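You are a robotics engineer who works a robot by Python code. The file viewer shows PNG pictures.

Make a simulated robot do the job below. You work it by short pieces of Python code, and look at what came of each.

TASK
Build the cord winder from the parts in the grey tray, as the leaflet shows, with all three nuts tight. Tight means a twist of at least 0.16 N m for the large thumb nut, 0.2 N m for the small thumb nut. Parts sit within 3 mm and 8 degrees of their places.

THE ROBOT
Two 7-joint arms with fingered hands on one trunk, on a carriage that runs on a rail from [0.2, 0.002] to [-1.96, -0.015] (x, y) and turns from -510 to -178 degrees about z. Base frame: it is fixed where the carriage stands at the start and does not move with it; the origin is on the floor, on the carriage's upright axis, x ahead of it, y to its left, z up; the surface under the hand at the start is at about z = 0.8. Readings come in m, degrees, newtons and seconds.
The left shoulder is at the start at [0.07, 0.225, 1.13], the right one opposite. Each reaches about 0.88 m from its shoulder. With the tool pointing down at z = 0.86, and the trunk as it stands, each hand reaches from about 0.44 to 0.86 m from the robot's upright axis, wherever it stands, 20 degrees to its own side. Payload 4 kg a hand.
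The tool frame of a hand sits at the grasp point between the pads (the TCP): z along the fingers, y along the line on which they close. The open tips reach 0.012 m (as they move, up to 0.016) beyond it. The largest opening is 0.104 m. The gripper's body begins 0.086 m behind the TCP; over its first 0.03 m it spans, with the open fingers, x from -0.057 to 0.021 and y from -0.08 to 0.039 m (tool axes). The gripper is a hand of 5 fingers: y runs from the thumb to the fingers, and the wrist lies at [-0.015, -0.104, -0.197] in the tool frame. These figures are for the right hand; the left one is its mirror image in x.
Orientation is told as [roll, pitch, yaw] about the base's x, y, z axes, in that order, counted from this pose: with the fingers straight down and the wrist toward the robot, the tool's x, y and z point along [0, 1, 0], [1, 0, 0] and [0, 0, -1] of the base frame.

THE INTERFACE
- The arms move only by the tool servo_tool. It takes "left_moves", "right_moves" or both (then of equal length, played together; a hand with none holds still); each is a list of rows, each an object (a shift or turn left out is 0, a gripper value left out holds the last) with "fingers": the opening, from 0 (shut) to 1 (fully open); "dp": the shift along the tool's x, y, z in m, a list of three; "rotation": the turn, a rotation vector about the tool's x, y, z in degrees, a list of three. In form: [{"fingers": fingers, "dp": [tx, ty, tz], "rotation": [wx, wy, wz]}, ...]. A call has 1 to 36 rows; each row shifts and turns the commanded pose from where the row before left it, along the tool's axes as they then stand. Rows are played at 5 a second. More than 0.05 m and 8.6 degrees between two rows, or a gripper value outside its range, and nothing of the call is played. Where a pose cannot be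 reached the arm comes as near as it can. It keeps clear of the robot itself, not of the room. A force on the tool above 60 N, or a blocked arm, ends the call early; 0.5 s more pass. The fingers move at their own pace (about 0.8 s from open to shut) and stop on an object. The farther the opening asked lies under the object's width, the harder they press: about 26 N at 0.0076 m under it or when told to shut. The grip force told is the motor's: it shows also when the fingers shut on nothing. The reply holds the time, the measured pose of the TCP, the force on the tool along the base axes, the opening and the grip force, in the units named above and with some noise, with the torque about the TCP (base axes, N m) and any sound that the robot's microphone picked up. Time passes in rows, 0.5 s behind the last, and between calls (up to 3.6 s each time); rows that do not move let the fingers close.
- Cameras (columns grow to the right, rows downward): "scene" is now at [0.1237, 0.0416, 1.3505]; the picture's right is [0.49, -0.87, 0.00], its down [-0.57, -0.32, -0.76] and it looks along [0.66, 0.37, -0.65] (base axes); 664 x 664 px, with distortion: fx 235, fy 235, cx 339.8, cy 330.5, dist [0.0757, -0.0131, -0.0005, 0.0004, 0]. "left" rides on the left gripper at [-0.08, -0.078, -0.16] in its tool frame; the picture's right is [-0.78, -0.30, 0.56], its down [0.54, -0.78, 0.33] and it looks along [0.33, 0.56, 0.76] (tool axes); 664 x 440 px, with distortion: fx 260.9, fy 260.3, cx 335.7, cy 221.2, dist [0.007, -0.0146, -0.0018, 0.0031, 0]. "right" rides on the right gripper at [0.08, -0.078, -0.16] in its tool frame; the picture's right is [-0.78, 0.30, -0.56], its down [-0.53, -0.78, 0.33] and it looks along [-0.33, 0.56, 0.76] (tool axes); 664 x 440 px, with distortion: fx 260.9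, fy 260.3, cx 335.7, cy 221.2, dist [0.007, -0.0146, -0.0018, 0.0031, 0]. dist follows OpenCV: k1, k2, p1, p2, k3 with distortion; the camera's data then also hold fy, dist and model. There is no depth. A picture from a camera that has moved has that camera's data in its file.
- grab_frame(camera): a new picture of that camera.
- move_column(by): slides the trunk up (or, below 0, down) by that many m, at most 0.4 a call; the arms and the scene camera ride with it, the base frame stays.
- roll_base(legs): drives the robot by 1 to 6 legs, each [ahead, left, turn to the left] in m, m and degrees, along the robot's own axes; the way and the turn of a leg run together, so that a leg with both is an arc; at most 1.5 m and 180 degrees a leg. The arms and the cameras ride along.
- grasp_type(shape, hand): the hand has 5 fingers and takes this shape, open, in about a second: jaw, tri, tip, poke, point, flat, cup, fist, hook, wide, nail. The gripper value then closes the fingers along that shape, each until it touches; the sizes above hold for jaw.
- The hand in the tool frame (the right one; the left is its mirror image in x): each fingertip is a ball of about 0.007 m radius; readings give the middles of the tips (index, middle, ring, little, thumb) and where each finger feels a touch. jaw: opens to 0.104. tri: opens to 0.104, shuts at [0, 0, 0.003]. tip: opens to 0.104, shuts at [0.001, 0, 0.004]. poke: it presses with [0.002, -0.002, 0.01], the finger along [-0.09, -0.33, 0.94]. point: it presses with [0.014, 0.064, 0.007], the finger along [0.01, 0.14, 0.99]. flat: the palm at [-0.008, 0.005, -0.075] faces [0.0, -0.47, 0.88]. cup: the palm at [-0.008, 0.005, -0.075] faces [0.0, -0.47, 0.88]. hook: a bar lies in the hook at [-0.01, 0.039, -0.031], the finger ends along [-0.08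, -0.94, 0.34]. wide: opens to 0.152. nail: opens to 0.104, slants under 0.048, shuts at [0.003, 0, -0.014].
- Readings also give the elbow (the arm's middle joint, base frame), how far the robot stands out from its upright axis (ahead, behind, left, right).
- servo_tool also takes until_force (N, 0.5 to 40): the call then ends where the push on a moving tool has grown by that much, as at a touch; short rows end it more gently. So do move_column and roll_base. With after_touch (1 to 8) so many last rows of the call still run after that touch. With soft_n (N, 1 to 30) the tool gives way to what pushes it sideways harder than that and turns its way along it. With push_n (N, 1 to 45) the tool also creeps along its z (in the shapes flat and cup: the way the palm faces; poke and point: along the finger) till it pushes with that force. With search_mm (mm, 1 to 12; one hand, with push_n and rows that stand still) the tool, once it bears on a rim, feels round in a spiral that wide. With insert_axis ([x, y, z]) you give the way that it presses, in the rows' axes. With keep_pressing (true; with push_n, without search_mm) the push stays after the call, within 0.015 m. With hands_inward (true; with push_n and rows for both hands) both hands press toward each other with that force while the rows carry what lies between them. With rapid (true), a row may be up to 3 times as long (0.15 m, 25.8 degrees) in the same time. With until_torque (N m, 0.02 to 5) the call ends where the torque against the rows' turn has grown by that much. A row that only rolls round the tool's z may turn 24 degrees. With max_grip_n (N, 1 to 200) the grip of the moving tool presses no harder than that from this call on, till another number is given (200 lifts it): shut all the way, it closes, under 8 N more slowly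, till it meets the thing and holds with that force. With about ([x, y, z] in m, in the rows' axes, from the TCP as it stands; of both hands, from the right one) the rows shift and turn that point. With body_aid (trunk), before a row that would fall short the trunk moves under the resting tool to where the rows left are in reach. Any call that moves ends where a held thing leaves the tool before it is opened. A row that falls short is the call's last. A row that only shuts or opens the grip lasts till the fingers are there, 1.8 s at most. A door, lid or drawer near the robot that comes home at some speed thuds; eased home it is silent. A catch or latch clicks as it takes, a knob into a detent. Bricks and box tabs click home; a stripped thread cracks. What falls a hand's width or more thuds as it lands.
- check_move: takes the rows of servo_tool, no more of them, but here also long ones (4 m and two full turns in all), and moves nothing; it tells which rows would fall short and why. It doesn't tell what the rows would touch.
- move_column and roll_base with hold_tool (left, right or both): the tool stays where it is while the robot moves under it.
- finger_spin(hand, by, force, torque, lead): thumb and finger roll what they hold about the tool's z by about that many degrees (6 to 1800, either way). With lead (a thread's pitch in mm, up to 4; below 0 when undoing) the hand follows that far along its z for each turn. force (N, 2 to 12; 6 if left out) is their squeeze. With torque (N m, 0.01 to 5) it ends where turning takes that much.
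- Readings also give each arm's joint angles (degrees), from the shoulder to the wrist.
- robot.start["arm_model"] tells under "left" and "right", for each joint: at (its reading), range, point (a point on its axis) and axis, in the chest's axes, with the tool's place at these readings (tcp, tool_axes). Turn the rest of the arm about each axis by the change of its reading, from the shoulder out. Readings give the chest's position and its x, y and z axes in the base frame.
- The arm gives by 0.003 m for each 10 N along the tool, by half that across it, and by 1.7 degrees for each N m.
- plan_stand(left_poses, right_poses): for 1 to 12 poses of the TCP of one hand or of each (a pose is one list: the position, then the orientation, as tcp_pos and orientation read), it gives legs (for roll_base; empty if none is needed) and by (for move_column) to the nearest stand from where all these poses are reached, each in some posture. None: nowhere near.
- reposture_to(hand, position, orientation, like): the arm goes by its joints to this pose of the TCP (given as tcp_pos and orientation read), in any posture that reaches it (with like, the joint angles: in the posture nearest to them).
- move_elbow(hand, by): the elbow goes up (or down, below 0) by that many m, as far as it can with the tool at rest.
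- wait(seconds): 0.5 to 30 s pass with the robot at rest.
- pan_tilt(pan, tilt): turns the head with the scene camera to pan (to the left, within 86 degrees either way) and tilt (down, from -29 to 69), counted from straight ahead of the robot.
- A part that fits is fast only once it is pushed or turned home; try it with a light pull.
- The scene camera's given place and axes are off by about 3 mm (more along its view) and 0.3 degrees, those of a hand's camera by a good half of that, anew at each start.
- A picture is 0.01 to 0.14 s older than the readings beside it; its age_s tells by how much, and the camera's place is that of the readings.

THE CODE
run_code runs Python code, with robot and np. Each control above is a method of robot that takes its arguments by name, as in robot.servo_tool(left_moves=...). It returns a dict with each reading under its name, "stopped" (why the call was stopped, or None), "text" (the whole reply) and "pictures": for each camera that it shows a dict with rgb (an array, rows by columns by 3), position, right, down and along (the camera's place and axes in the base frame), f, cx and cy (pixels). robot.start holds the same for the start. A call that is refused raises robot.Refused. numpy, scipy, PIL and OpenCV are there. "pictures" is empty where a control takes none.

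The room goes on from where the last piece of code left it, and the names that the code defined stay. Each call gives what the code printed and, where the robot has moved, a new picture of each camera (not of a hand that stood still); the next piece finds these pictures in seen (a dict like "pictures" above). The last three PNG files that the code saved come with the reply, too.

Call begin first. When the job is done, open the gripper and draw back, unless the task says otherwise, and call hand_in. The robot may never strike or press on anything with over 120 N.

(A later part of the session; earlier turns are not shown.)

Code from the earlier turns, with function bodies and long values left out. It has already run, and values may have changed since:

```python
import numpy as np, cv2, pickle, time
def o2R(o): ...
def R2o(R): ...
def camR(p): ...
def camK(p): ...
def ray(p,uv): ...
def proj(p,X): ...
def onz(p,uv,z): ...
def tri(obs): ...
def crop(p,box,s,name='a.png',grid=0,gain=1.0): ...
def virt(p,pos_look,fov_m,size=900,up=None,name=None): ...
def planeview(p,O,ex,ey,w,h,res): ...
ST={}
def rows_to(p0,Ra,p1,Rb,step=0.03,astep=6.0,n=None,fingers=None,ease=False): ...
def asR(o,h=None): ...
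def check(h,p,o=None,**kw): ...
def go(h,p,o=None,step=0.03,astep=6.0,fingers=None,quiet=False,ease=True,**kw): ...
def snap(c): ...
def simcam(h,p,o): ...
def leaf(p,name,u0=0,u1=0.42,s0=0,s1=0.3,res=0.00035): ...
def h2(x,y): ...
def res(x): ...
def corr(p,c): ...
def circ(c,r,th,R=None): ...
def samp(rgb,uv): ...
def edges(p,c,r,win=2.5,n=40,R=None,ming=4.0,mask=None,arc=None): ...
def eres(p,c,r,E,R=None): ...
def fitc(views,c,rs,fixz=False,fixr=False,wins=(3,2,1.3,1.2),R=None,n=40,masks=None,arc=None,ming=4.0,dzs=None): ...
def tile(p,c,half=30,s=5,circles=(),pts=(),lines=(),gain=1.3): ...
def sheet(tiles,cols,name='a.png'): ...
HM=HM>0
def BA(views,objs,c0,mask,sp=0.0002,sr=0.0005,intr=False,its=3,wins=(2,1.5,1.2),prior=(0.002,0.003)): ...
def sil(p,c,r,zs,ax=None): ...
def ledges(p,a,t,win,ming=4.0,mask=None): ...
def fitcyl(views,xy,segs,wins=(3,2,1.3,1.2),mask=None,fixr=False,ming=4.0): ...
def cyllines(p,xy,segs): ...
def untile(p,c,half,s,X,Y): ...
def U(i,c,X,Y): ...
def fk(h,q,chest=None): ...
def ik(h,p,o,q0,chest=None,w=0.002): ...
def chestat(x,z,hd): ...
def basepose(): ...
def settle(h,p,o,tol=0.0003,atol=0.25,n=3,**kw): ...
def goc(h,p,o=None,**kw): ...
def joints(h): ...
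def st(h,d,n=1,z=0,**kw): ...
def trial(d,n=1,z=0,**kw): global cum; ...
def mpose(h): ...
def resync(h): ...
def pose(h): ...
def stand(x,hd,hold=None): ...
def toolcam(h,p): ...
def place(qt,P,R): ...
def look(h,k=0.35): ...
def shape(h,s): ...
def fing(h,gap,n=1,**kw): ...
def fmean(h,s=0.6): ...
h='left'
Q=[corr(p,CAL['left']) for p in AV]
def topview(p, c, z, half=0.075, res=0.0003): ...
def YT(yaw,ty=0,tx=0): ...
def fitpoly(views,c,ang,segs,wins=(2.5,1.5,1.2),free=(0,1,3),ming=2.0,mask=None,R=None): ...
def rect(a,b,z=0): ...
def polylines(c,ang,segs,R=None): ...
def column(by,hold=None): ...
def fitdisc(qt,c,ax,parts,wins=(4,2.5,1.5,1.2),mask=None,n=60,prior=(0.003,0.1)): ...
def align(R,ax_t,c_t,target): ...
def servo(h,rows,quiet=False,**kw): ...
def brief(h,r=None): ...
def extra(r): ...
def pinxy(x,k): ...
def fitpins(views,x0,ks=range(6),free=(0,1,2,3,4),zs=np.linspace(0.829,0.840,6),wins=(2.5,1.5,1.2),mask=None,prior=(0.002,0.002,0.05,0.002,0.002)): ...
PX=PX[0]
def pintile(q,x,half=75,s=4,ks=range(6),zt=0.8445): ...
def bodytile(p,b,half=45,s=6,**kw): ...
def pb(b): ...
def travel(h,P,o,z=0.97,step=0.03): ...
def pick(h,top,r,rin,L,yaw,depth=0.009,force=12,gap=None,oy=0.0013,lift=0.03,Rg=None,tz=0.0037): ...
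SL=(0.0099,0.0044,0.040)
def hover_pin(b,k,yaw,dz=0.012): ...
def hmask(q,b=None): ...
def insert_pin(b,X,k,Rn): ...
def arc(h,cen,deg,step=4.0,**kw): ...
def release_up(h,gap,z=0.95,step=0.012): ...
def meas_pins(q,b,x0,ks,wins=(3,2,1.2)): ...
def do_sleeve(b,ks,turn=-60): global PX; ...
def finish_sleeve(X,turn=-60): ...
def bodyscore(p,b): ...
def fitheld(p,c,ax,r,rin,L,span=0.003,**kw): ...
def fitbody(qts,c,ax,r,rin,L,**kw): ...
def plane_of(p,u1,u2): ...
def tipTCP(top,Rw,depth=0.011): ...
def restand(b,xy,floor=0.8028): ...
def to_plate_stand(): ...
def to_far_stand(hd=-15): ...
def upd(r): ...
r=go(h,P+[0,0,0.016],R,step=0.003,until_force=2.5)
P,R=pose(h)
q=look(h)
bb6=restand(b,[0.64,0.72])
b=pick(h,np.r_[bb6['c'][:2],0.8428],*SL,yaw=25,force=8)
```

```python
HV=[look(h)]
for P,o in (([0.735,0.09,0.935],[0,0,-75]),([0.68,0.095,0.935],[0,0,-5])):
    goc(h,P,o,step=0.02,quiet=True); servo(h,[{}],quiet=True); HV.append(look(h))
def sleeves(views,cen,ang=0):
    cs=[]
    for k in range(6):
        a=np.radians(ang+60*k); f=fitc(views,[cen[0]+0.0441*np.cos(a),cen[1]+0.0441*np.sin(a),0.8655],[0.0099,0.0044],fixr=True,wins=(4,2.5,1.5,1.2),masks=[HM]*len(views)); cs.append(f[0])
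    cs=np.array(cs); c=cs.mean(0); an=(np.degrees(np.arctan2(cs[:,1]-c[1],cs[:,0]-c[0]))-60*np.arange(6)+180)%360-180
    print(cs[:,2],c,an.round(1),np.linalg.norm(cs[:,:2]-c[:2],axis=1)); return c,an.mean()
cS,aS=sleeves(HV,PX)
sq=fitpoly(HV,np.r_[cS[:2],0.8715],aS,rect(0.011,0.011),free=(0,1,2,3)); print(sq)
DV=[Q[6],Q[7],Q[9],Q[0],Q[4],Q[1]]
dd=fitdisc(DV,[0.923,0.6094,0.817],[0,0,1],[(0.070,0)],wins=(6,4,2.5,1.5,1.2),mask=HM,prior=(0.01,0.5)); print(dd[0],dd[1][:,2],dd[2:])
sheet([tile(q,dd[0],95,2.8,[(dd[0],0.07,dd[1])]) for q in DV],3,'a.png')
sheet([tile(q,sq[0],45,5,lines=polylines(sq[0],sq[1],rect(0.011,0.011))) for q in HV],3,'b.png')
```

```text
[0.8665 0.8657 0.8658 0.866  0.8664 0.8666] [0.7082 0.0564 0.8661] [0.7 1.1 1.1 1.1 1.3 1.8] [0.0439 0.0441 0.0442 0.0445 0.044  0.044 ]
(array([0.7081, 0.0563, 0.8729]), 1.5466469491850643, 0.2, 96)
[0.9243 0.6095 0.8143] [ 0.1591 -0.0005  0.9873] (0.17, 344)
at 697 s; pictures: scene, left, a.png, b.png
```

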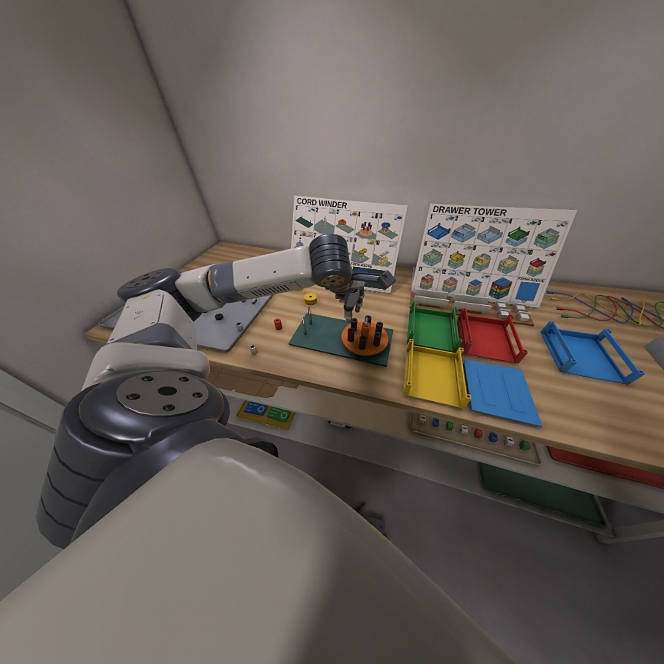

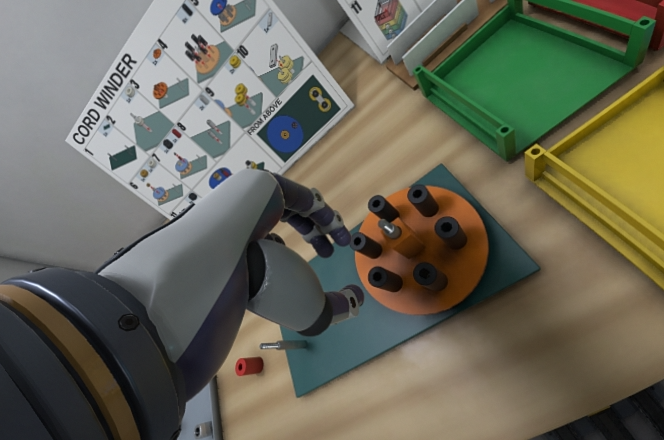

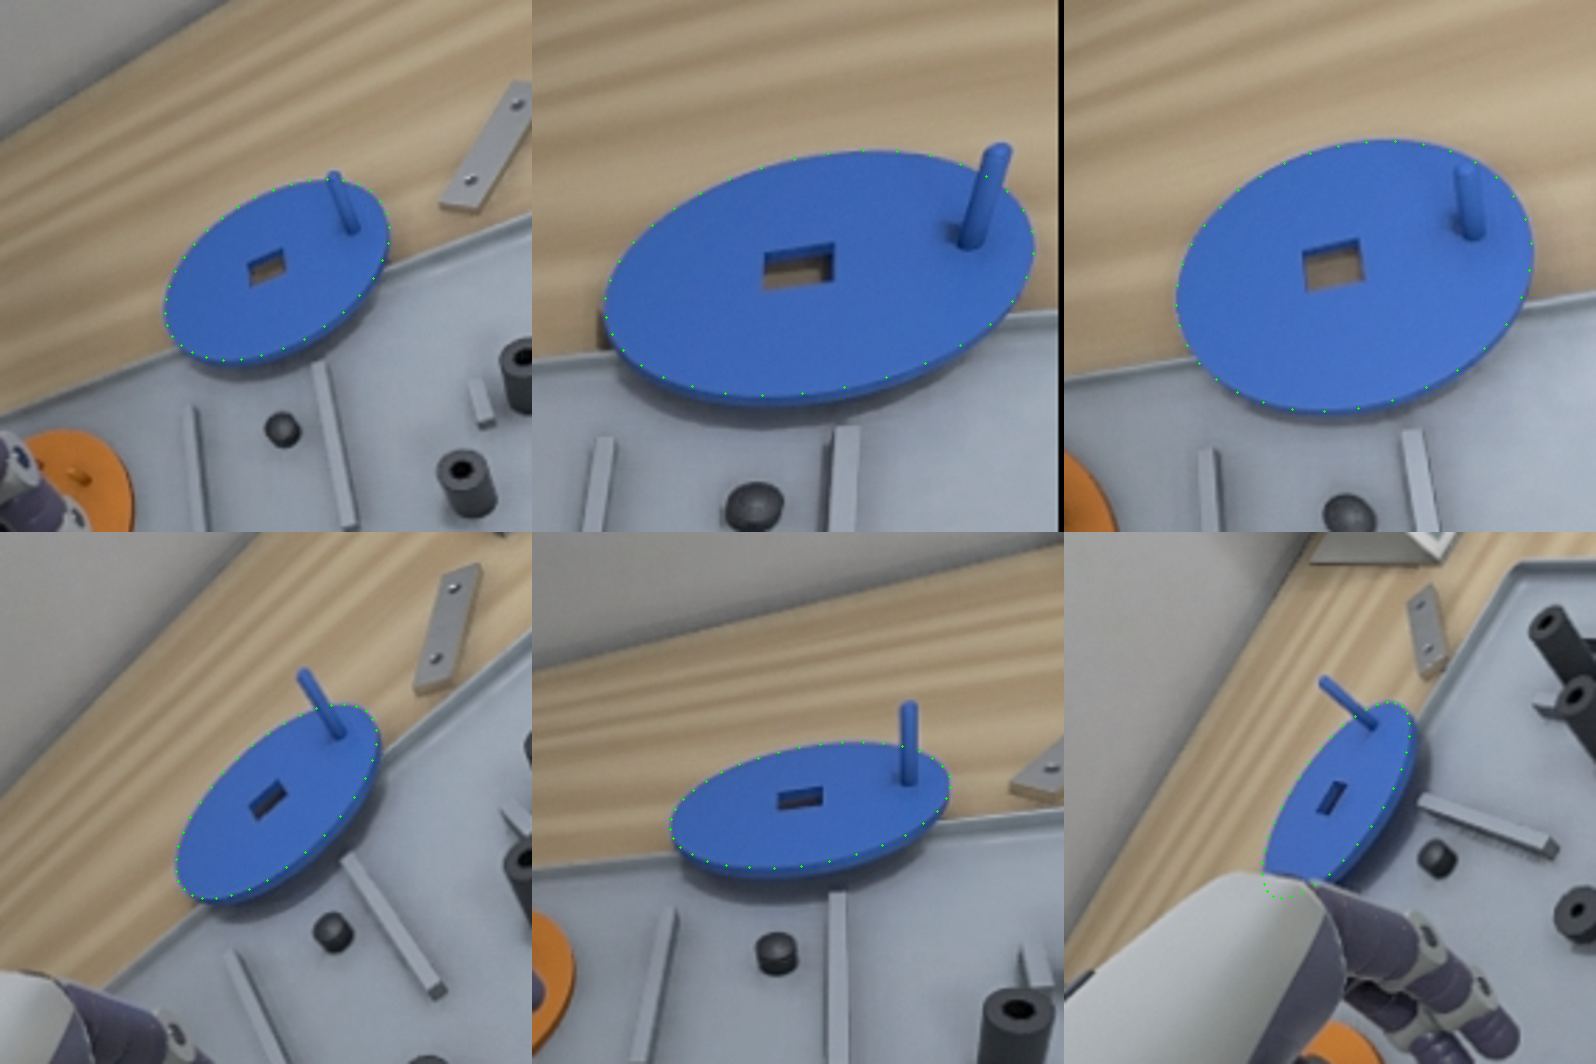

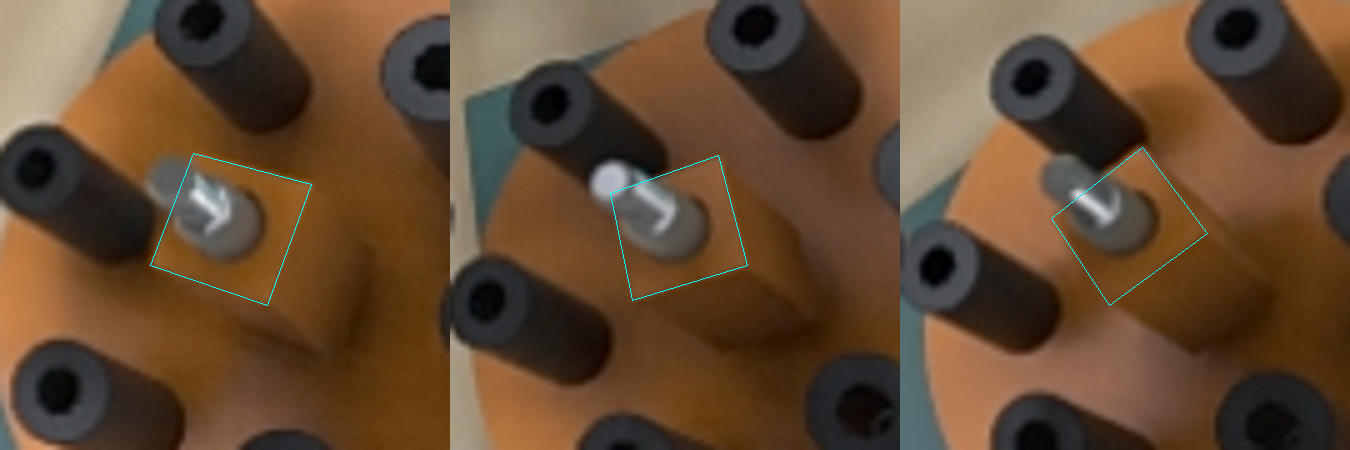

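```python
goc(h,[0.71,0.10,0.97],[0,0,-40],quiet=True)
for yaw in (-110,-120,-130):
    print(yaw,check(h,[0.708,0.057,0.90],[0,0,yaw]).split('\n')[0][:200])
goc(h,[0.68,0.25,1.0],[0,0,-20],quiet=True)
r=shape(h,'wide'); print(r['left_finger_gap'],r['left_fingertips'])
ims=[]
for f_ in (1.0,0.92,0.86,0.8):
    r=servo(h,[{'fingers':f_}]*2,quiet=True); print(f_,r['left_finger_gap'],r['left_fingertips'])
    if f_ in(1.0,0.92): ims.append(snap(h)['rgb'])
r=servo(h,[{'fingers':1.0}]*2,quiet=True)
sheet(ims,2); s_=snap('scene'); crop(s_,(240,200,400,360),5,'b.png',gain=1.4)
Dn=dd[1][:,2]; Du=np.cross([0,1,0],Dn); Du/=np.linalg.norm(Du); DR=np.c_[Du,np.cross(Dn,Du),Dn]
for a_ in (0.0113,0.0116,0.012):
    hq=fitpoly(DV[:5],dd[0],0,rect(a_,a_),free=(0,1,2,3),R=DR); print(a_,hq)
ptop=tri([(DV[i],untile(DV[i],dd[0],95,2.8,X,Y)) for i,X,Y in ((0,334,174),(1,998,150),(2,1466,168),(3,303,673),(4,909,705))]); print(ptop, DR.T@(ptop[0]-dd[0]))
```

```text
-110 every row is in reach
-120 every row is in reach
-130 every row is in reach
0.1505 [[-0.006, 0.0805, -0.0127], [0.0114, 0.0812, -0.0119], [0.0284, 0.0777, -0.0125], [0.0468, 0.0691, -0.0294], [0.0013, -0.0822, -0.0124]]
1.0 0.1521 [[-0.0057, 0.0836, -0.0151], [0.011, 0.0832, -0.013], [0.0273, 0.0839, -0.018], [0.0461, 0.0775, -0.0378], [-0.0003, -0.0838, -0.015]]
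0.92 0.1386 [[-0.0059, 0.0746, -0.0078], [0.0113, 0.0772, -0.0079], [0.0268, 0.0772, -0.0117], [0.0445, 0.071, -0.0305], [0.0, -0.0761, -0.0082]]
0.86 0.1305 [[-0.0058, 0.0726, -0.0048], [0.0107, 0.0733, -0.0048], [0.0275, 0.0731, -0.0083], [0.0425, 0.0681, -0.0277], [-0.0006, -0.0729, -0.0068]]
0.8 0.1235 [[-0.006, 0.0672, -0.0028], [0.0103, 0.0683, -0.0012], [0.0269, 0.0686, -0.0054], [0.0429, 0.0649, -0.0247], [-0.0003, -0.0676, -0.0028]]
0.0113 (array([0.9243, 0.6097, 0.8146]), 1.0364366125279896, 0.19, 164)
0.0116 (array([0.9248, 0.6097, 0.8141]), 0.9817407601466941, 0.2, 164)
0.012 (array([0.925 , 0.6097, 0.8139]), 1.2687960598237336, 0.34, 164)
(array([0.9328, 0.5571, 0.8537]), [0.28, 0.63, 0.5, 0.3, 0.3]) [ 0.0021 -0.0524  0.0404]
at 708 s; pictures: scene, left, a.png, b.png
```

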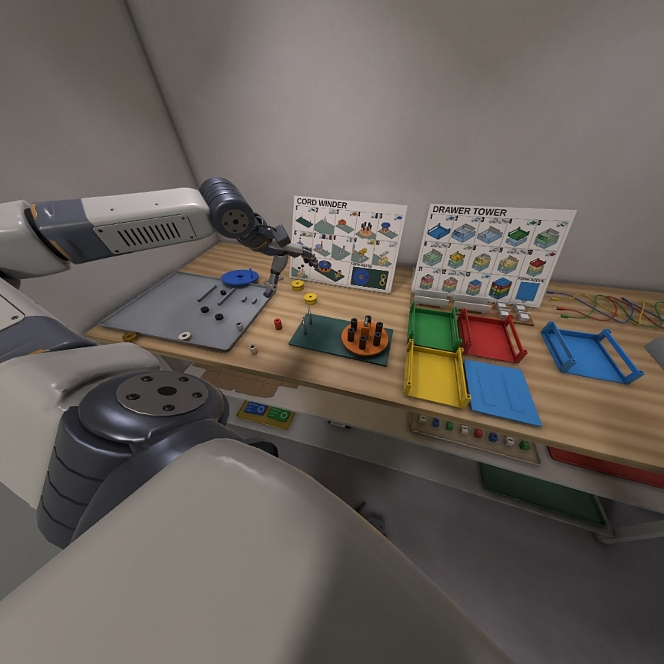

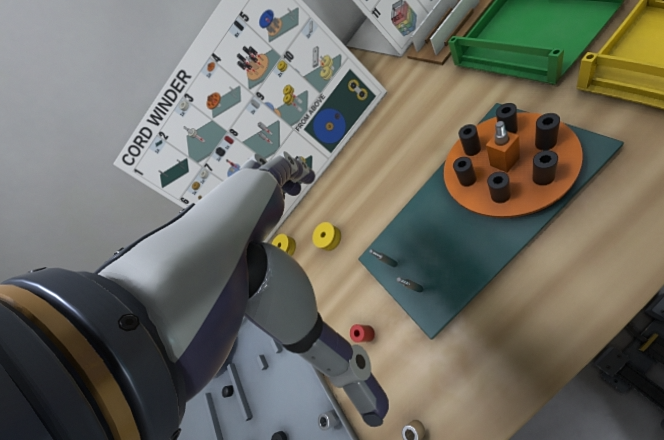

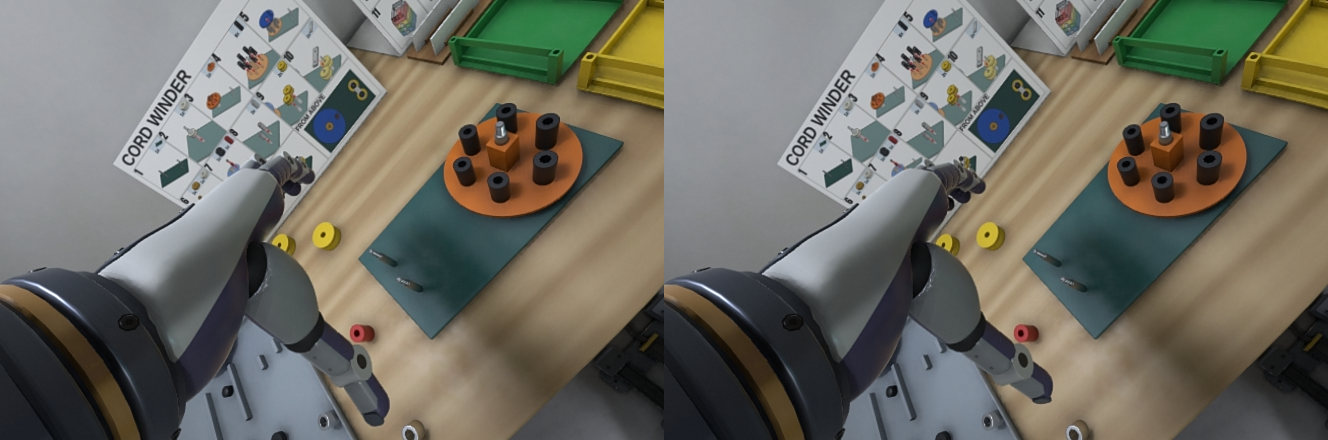

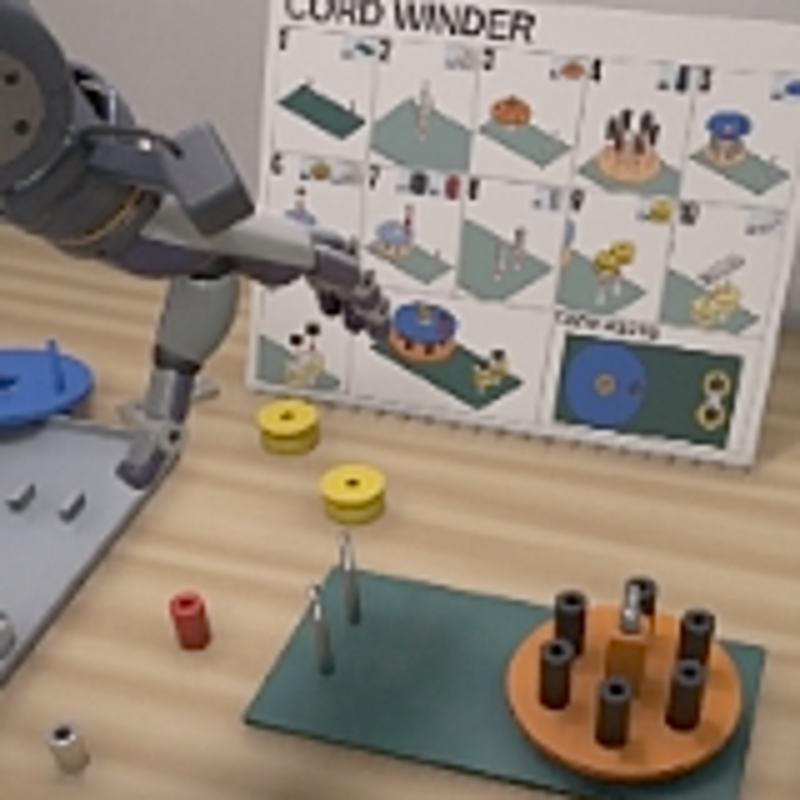

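```python
to_far_stand(-30)
DC=np.array([0.9243,0.6096,0.8143]); Rd=DR@o2R([0,0,63]); zt=Rd[:,2]
TD=DC+zt*0.011
print(R2o(Rd),TD,check(h,TD,Rd).split('\n')[0])
goc(h,TD-zt*0.12+[-0.02,-0.02,0],Rd,step=0.025,astep=5); joints(h); q1=look(h)
goc(h,TD-zt*0.06,Rd,step=0.015); joints(h); q2=look(h)
d2=fitdisc([q1,q2],DC,Dn,[(0.070,0)],prior=(0.002,0.01)); print(d2[0],d2[1][:,2],d2[2:])
hq=fitpoly([q1,q2],DC,1,rect(0.0114,0.0114),R=DR); print(hq)
sheet([tile(q,DC,130,2.6,[(d2[0],0.07,d2[1])],lines=polylines(hq[0],hq[1],rect(0.0114,0.0114),DR)) for q in (q1,q2)],2)
```

```text
stand [  0.196 -30.031] chest z 1.1303 None
chest [0.1973, 0.0019, 1.0628] None
   j [66.4, 146.7, -68.4, 110.0, 105.5, -54.0, 8.9] elbow [0.2585, 0.4609, 1.1763] out [0.489, 2.113, 0.768, 1.315]
[ 8.1817  4.1186 63.2926] [0.9226 0.6096 0.8034] every row is in reach
L t 720.3 pos [0.9194, 0.5903, 0.9213] ori [8.1, 4.3, 63.2] F [-0.2, 0.4, 0.2] T [0.0, 0.0, 0.0] gap 0.152 grip 0.1
   j [53.4, 78.6, -18.0, 44.4, 29.3, -90.9, 41.1] elbow [0.5977, 0.4149, 1.0309] out [0.489, 2.113, 0.969, 1.315]
L t 722.3 pos [0.9328, 0.6112, 0.8611] ori [8.4, 3.8, 63.2] F [0.3, 0.5, 0.3] T [0.02, 0.02, -0.01] gap 0.152 grip 0.2
   j [54.0, 74.2, -19.0, 33.2, 26.7, -80.6, 39.5] elbow [0.611, 0.3968, 1.0171] out [0.489, 2.113, 0.993, 1.315]
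[0.9233 0.6113 0.8153] [ 0.1402 -0.0118  0.9901] (0.21, 112)
(array([0.9231, 0.6125, 0.8143]), 1.1329845026727072, 0.39, 67)
at 722 s; pictures: scene, right, left, a.png
```

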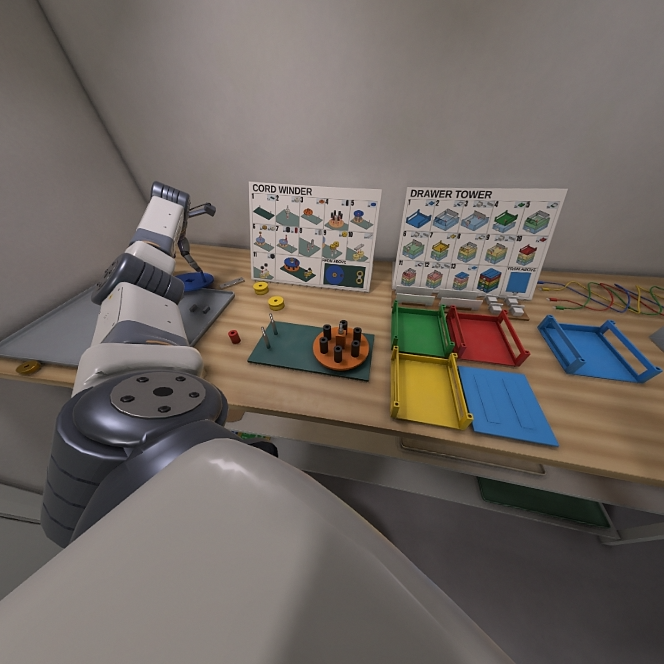

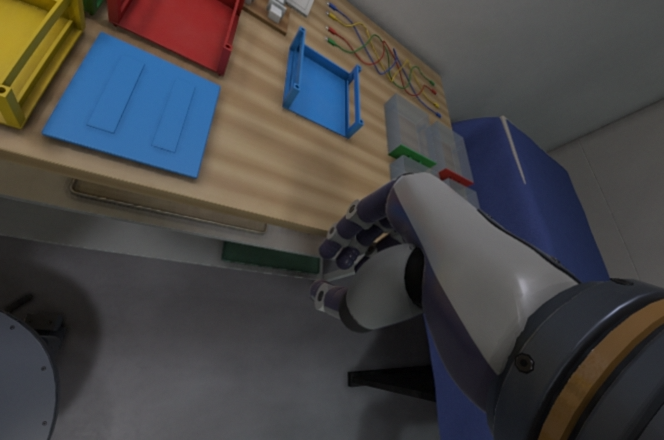

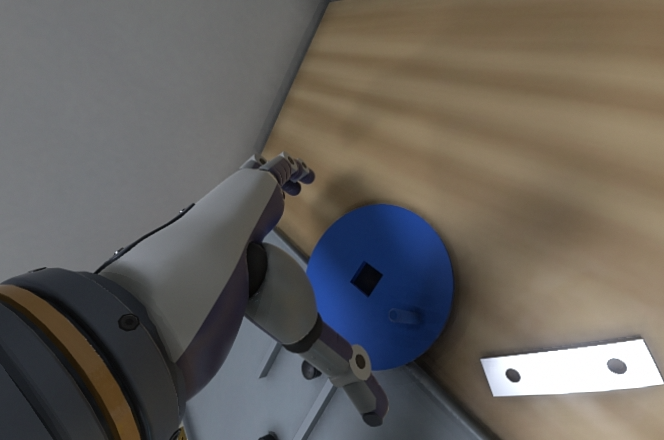

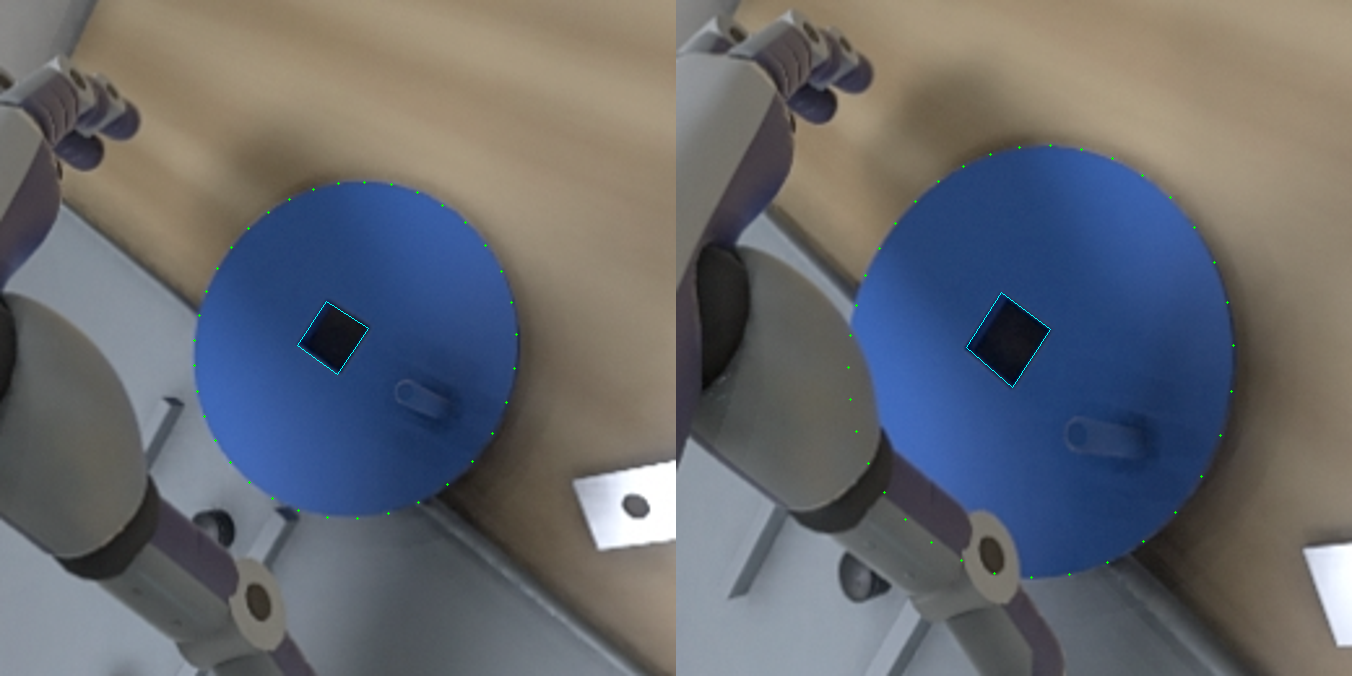

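```python
def discfit(q,c,n,prior=(0.002,0.002)):
    return fitdisc(q,c,n,[(0.070,0)],prior=prior,n=90,mask=WM)
WM=np.zeros((440,664),np.uint8); cv2.fillPoly(WM,[np.array([(0,275),(85,262),(190,195),(240,160),(270,145),(318,165),(305,198),(286,205),(280,240),(310,265),(325,315),(370,345),(395,410),(375,435),(330,390),(290,355),(250,320),(190,410),(190,440),(0,440)])],1); WM=WM>0
for q in (q1,q2): d2=discfit(q,DC,Dn); print(d2[0],d2[1][:,2],d2[2:])
Dc=d2[0]; Dc=Dc-Dn*np.dot(Dc-DC,Dn)*0.5
TD=Dc+zt*0.011
goc(h,TD-zt*0.025,Rd,step=0.01); q3=look(h); d3=discfit(q3,Dc,Dn); print(d3[0],d3[1][:,2],d3[2:])
Dc=(Dc+d3[0])/2; TD=Dc+zt*0.011
r=goc(h,TD,Rd,step=0.002,until_force=2.5); q4=look(h); print(ST.get('left_touch'),ST['left_fingertips'])
P,R=pose(h); d4=discfit(q4['tool'],R.T@(Dc-P),R.T@Dn); print(d4[0],d4[1][:,2],d4[2:])
sheet([tile(q4['tool'],d4[0],160,3,[(d4[0],0.07,d4[1])])],1)
```

```text
[0.9241 0.6114 0.8157] [ 0.1571 -0.0014  0.9876] (0.1, 92)
[0.9232 0.6112 0.8163] [0.157  0.0001 0.9876] (0.13, 61)
L t 723.9 pos [0.9264, 0.6104, 0.8275] ori [8.2, 4.0, 63.3] F [-0.7, 0.1, -0.1] T [0.03, 0.01, -0.01] gap 0.152 grip 0.0
[0.9229 0.611  0.8158] [0.1556 0.0022 0.9878] (0.1, 61)
L t 727.3 pos [0.9217, 0.6095, 0.8046] ori [8.3, 4.0, 63.1] F [0.7, 0.9, 0.4] T [-0.02, -0.02, -0.03] gap 0.152 grip 0.0
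None [[-0.0059, 0.0832, -0.0147], [0.0109, 0.0832, -0.0135], [0.0269, 0.0836, -0.0169], [0.046, 0.0758, -0.0368], [-0.0003, -0.0838, -0.015]]
[ 0.0009  0.0013 -0.0101] [ 0.0012  0.003  -1.    ] (0.08, 54)
at 727 s; pictures: scene, left, a.png
```

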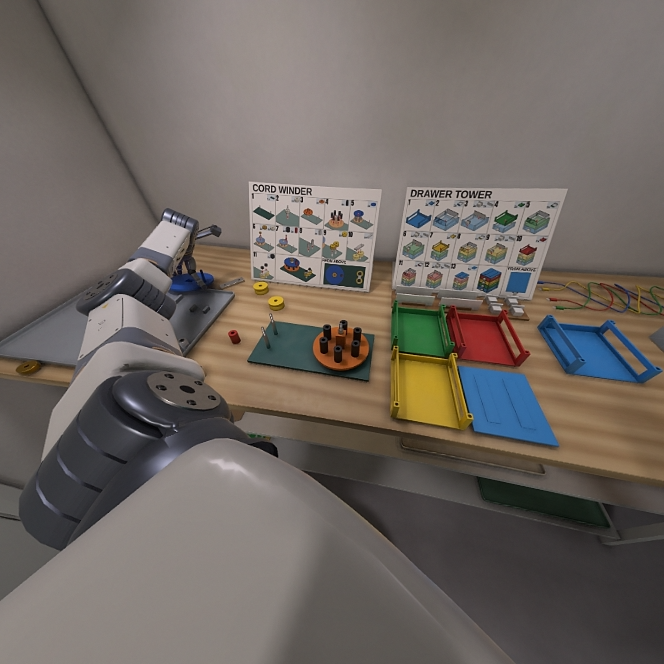

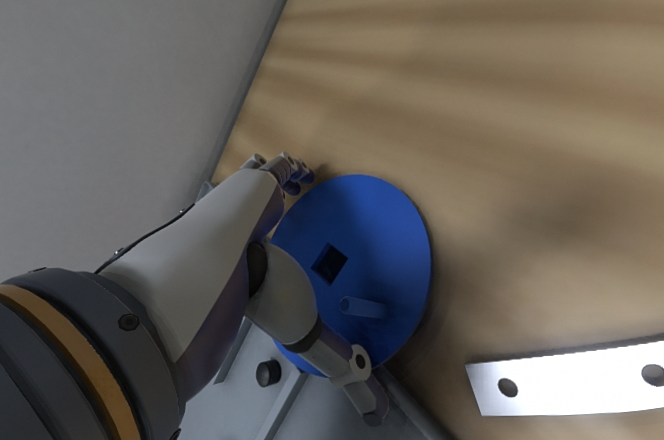

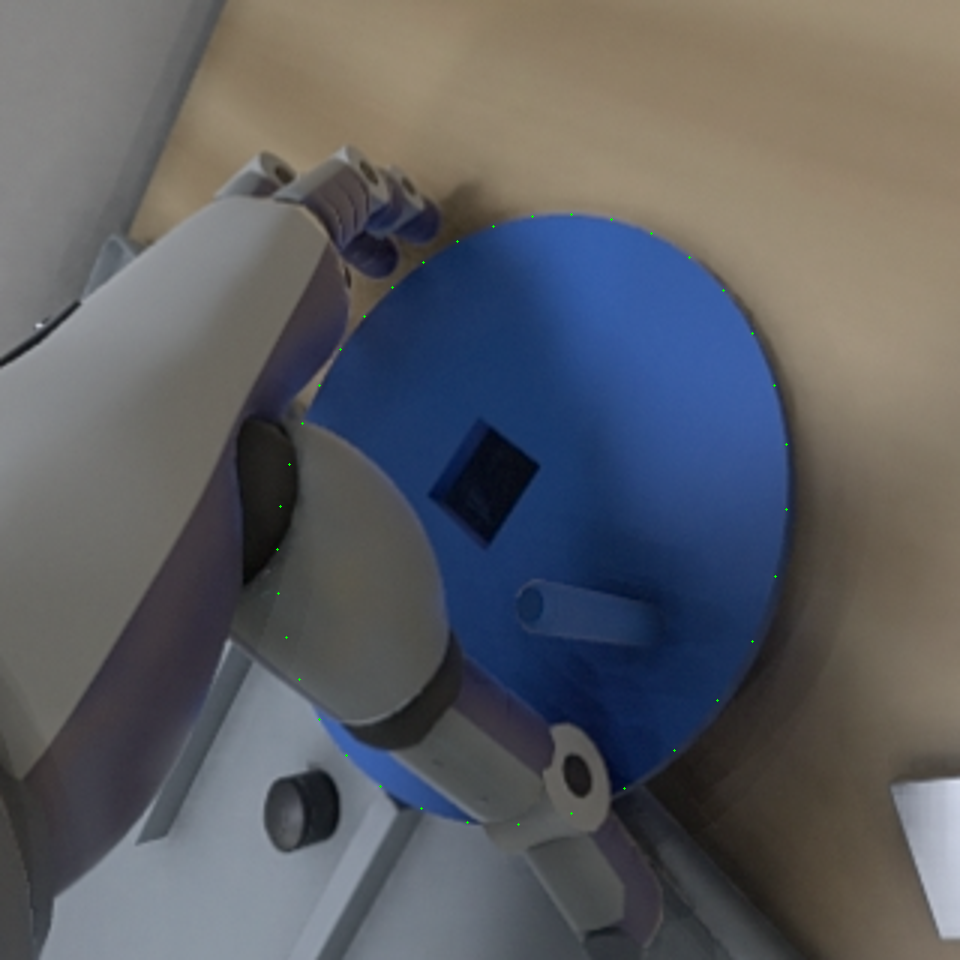

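```python
P,R=pose(h); go(h,P+R@[0.0005,0.001,0.0012],R,step=0.001,until_force=2.5)
fing(h,0,1,max_grip_n=10); servo(h,[{}]*3); print(ST.get('left_touch'),ST['left_fingertips'])
q5=look(h); d5=discfit(q5['tool'],d4[0],d4[1][:,2],prior=(0.003,0.05)); print(d5[0],d5[1][:,2],d5[2:])
P,R=pose(h); r=go(h,P+[0,0,0.010],R,step=0.002); print(ST.get('left_touch'),fmean(h))
q6=look(h); d6=discfit(q6['tool'],d5[0],d5[1][:,2],prior=(0.003,0.05)); print(d6[0],d6[1][:,2],d6[2:])
sheet([tile(q['tool'],d4[0],160,2.2,[(d[0],0.07,d[1])]) for q,d in ((q5,d5),(q6,d6))],2)
```

```text
L t 728.5 pos [0.9206, 0.6101, 0.8043] ori [8.3, 4.0, 63.1] F [-0.3, 0.1, 0.5] T [0.02, -0.01, 0.01] gap 0.152 grip 0.0
L t 729.7 pos [0.9221, 0.6118, 0.8061] ori [8.2, 3.1, 63.0] F [1.3, 1.0, 4.3] T [0.33, -0.12, -0.08] gap 0.1439 grip 0.0
L t 730.8 pos [0.922, 0.614, 0.8093] ori [8.4, 2.4, 62.8] F [2.5, 1.4, 9.0] T [0.57, -0.16, -0.11] gap 0.1404 grip 5.3
[None, [0.0073, 0.0737, 0.008], None, [0.0463, 0.0405, -0.0062], None] [[-0.0063, 0.0797, -0.0117], [0.0108, 0.07, -0.0003], [0.0265, 0.0674, -0.0046], [0.0425, 0.0369, -0.012], [-0.0007, -0.0838, -0.0148]]
[-0.004  -0.0099 -0.0104] [ 0.0038 -0.1539 -0.9881] (0.29, 37)
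L t 731.5 pos [0.9229, 0.6166, 0.8112] ori [8.4, 2.5, 63.0] F [0.9, 1.0, 3.0] T [0.08, -0.02, 0.0] gap 0.1404 grip 5.4
  > stopped in row 2 (left hand): the held thing left the tool; the commanded pose is now the measured one
[None, [0.0085, 0.0658, 0.0048], None, None, [-0.0007, -0.0756, -0.011]] [-0.03  0.76  3.49]
[-0.005  -0.0071 -0.0087] [-0.0068 -0.1313 -0.9913] (0.23, 34)
at 732 s; pictures: scene, left, a.png
```

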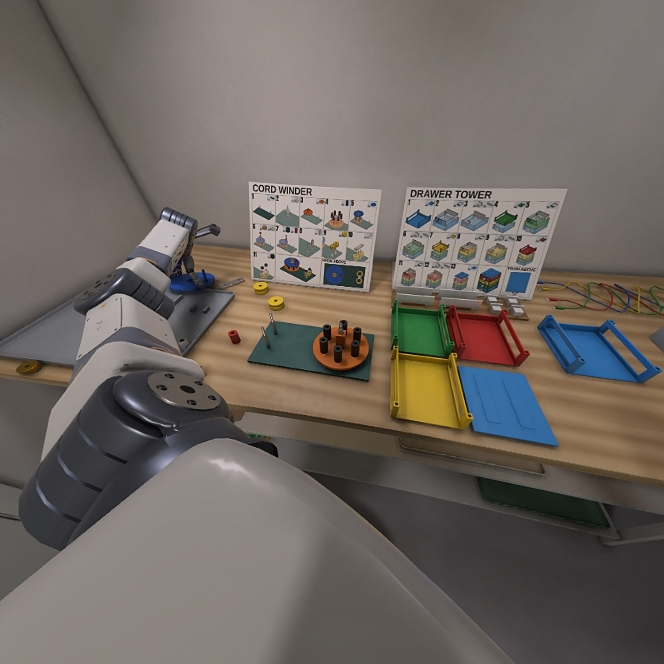

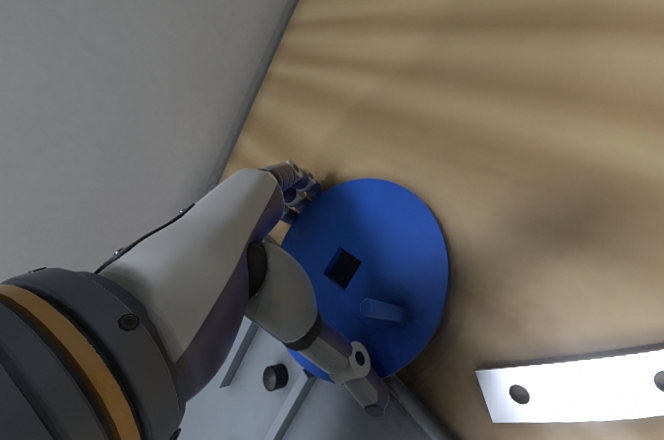

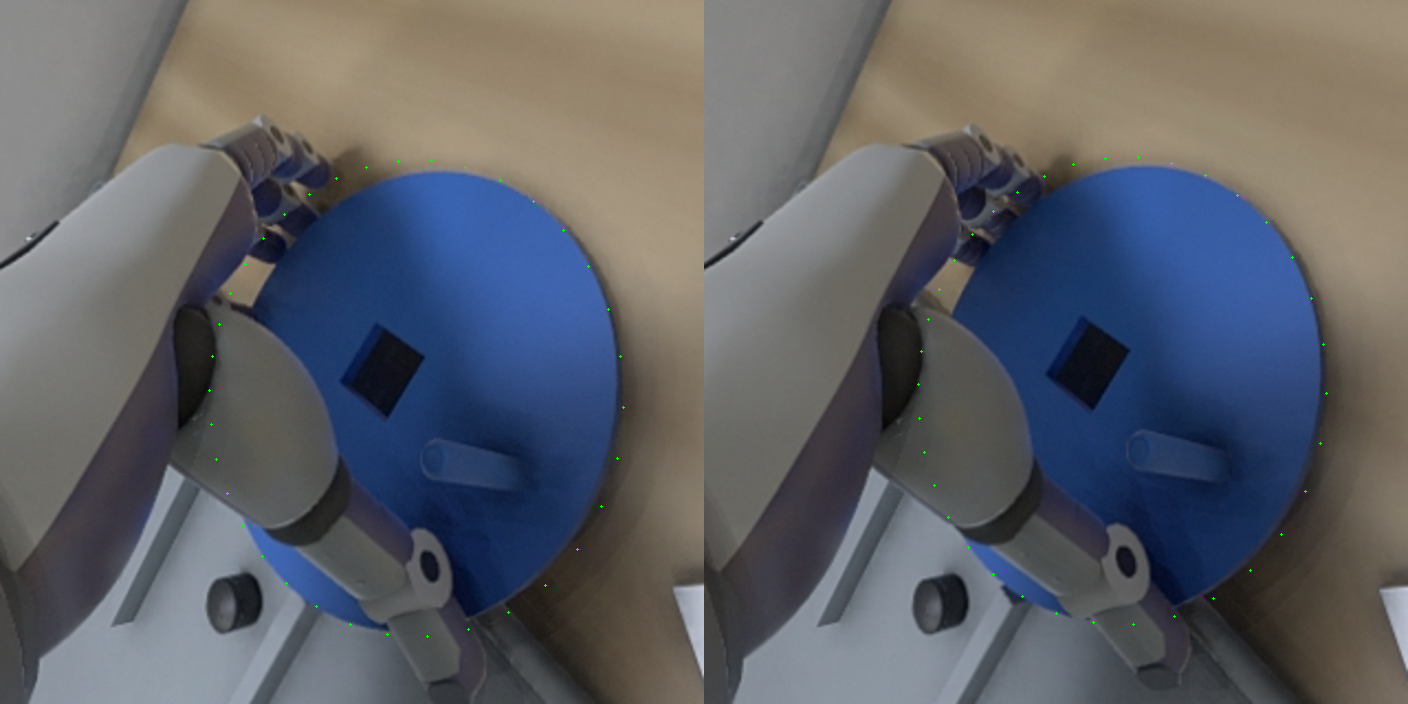

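```python
print(ST['left_fingertips'])
servo(h,[{'fingers':1.0}]*3); print(ST.get('left_touch'),ST['left_fingertips']); resync(h)
P,R=pose(h); go(h,P-zt*0.05,Rd,step=0.006); q1=look(h)
d2=fitdisc(q1,DC+[-0.003,-0.005,0],Dn,[(0.070,0)],wins=(8,5,3,1.5,1.2),prior=(0.01,0.01),n=90,mask=WM); print(d2[0],d2[1][:,2],d2[2:])
hq=fitpoly([q1],d2[0],1,rect(0.0114,0.0114),R=DR,wins=(3,2,1.2)); print(hq)
sheet([tile(q1,d2[0],130,3.5,[(d2[0],0.07,d2[1])],lines=polylines(hq[0],hq[1],rect(0.0114,0.0114),DR))],1)
```

```text
[[-0.006, 0.0727, -0.0082], [0.0124, 0.0674, 0.0005], [0.0273, 0.0648, -0.0026], [0.0426, 0.0607, -0.0226], [0.0, -0.0802, -0.0127]]
L t 733.5 pos [0.922, 0.614, 0.8085] ori [8.3, 2.8, 63.0] F [0.3, -0.5, 1.0] T [0.03, 0.0, -0.02] gap 0.152 grip 0.0
None [[-0.0061, 0.0822, -0.0143], [0.0107, 0.0832, -0.0128], [0.0269, 0.0824, -0.0176], [0.0454, 0.0776, -0.038], [0.0, -0.084, -0.0159]]
L t 736.3 pos [0.9302, 0.6134, 0.8573] ori [8.1, 3.9, 63.0] F [-0.2, -0.7, 0.0] T [-0.03, -0.02, 0.0] gap 0.152 grip 0.1
[0.925  0.6071 0.8151] [ 0.1457 -0.0031  0.9893] (0.1, 67)
(array([0.9254, 0.6075, 0.8151]), 3.6238228809755664, 0.19, 35)
at 736 s; pictures: scene, left, a.png
```

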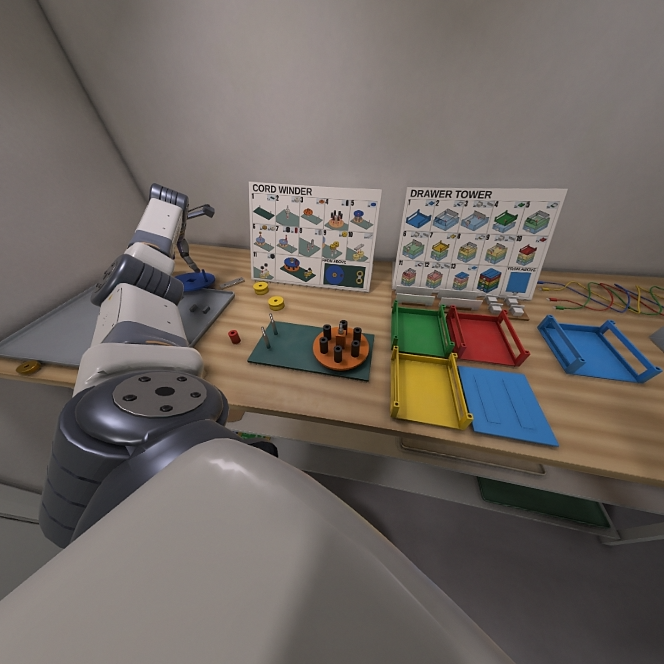

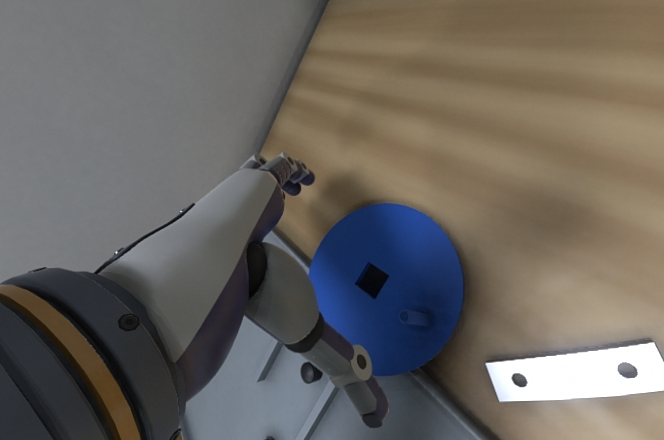

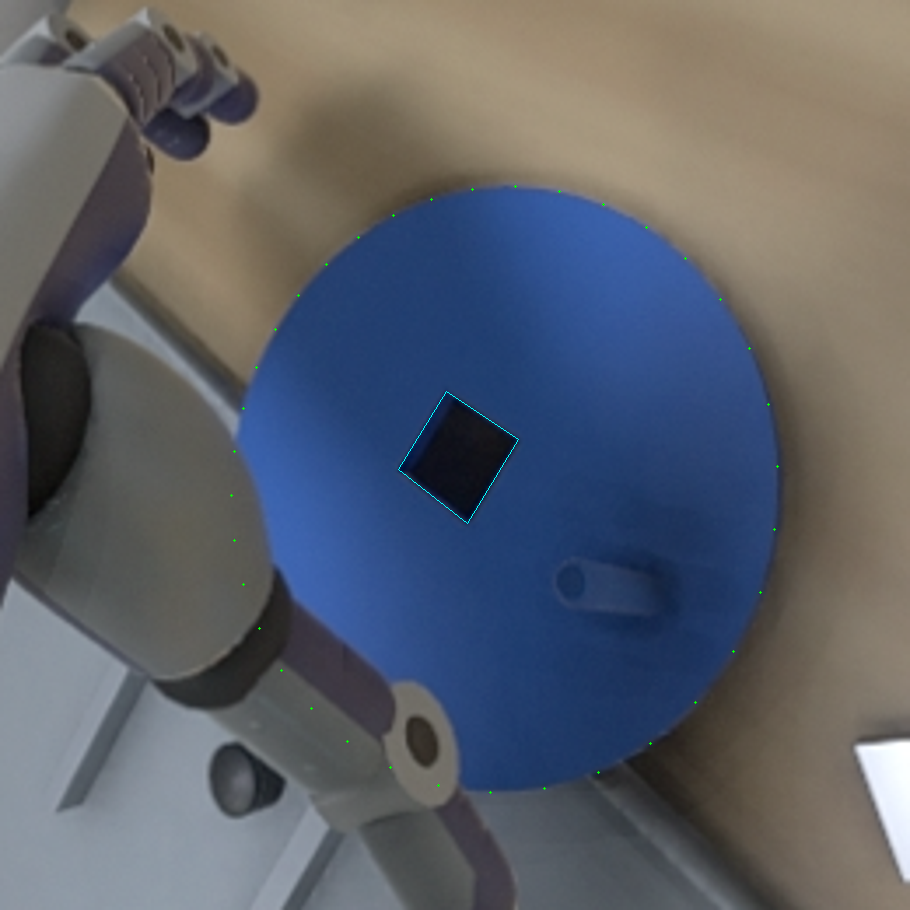

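```python
Dn2=d2[1][:,2]*[1,0,1]; Dn2/=np.linalg.norm(Dn2); Dn2=(Dn+Dn2)/np.linalg.norm(Dn+Dn2)
Du=np.cross([0,1,0],Dn2); Du/=np.linalg.norm(Du); DR=np.c_[Du,np.cross(Dn2,Du),Dn2]; Rd=DR@o2R([0,0,65]); zt=Rd[:,2]
d2=discfit(q1,d2[0],Dn2); Dc=d2[0]
goc(h,Dc+zt*0.011-zt*0.02-Rd[:,0]*0.001,Rd,step=0.01,quiet=True); q3=look(h); d3=discfit(q3,Dc,Dn2); print(Dc,d3[0],d3[2:])
Dc=(Dc+d3[0])/2
r=goc(h,Dc+zt*0.011-Rd[:,0]*0.001,Rd,step=0.002,until_force=2.5); q4=look(h)
P,R=pose(h); d4=discfit(q4['tool'],R.T@(Dc-P),R.T@Dn2); print(d4[0],d4[1][:,2],d4[2:])
for f_ in (0.97,0.945,0.92):
    r=servo(h,[{'fingers':f_}]*2,max_grip_n=12); print('   ',f_,ST['left_fingertips'],ST.get('left_touch'))
q5=look(h); d5=discfit(q5['tool'],d4[0],d4[1][:,2],prior=(0.003,0.02)); print(d5[0],d5[1][:,2],d5[2:])
sheet([tile(q['tool'],d4[0],160,2.2,[(d[0],0.07,d[1])]) for q,d in ((q4,d4),(q5,d5))],2)
```

```text
[0.925  0.6071 0.8153] [0.925  0.607  0.8161] (0.1, 58)
L t 740.9 pos [0.9251, 0.6057, 0.8046] ori [8.1, 4.0, 65.2] F [-0.3, 0.4, 0.1] T [-0.02, -0.05, 0.02] gap 0.152 grip 0.1
[ 0.0006  0.0017 -0.01  ] [ 0.0001 -0.0002 -1.    ] (0.06, 54)
L t 742.1 pos [0.925, 0.606, 0.8042] ori [8.2, 3.9, 65.3] F [-0.1, 1.2, -0.7] T [0.02, -0.02, -0.02] gap 0.1486 grip 0.1
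    0.97 [[-0.0054, 0.0804, -0.0128], [0.0109, 0.0808, -0.0109], [0.0285, 0.0802, -0.0152], [0.0445, 0.0735, -0.0324], [0.0, -0.0821, -0.0144]] None
L t 743.2 pos [0.9241, 0.6057, 0.8051] ori [8.1, 3.9, 65.3] F [0.4, 0.6, 1.8] T [-0.14, 0.04, 0.04] gap 0.1442 grip 0.1
    0.945 [[-0.0063, 0.0786, -0.0098], [0.0114, 0.0784, -0.0092], [0.0263, 0.0793, -0.013], [0.0443, 0.0744, -0.0342], [0.0, -0.0795, -0.0116]] [None, None, None, None, [-0.0017, -0.0787, -0.0048]]
L t 744.2 pos [0.9239, 0.6035, 0.8064] ori [8.1, 4.3, 65.4] F [0.0, -1.5, 2.6] T [-0.22, 0.09, 0.03] gap 0.1426 grip 4.5
    0.92 [[-0.0065, 0.0755, -0.0099], [0.0113, 0.0767, -0.0075], [0.0272, 0.0728, -0.0086], [0.0426, 0.0699, -0.0287], [-0.0005, -0.0773, -0.0109]] [[-0.0054, 0.0703, -0.0109], None, None, None, [0.0007, -0.0736, -0.0064]]
[ 0.      0.0008 -0.0081] [-0.0066 -0.0098 -0.9999] (0.06, 57)
at 744 s; pictures: scene, left, a.png
```

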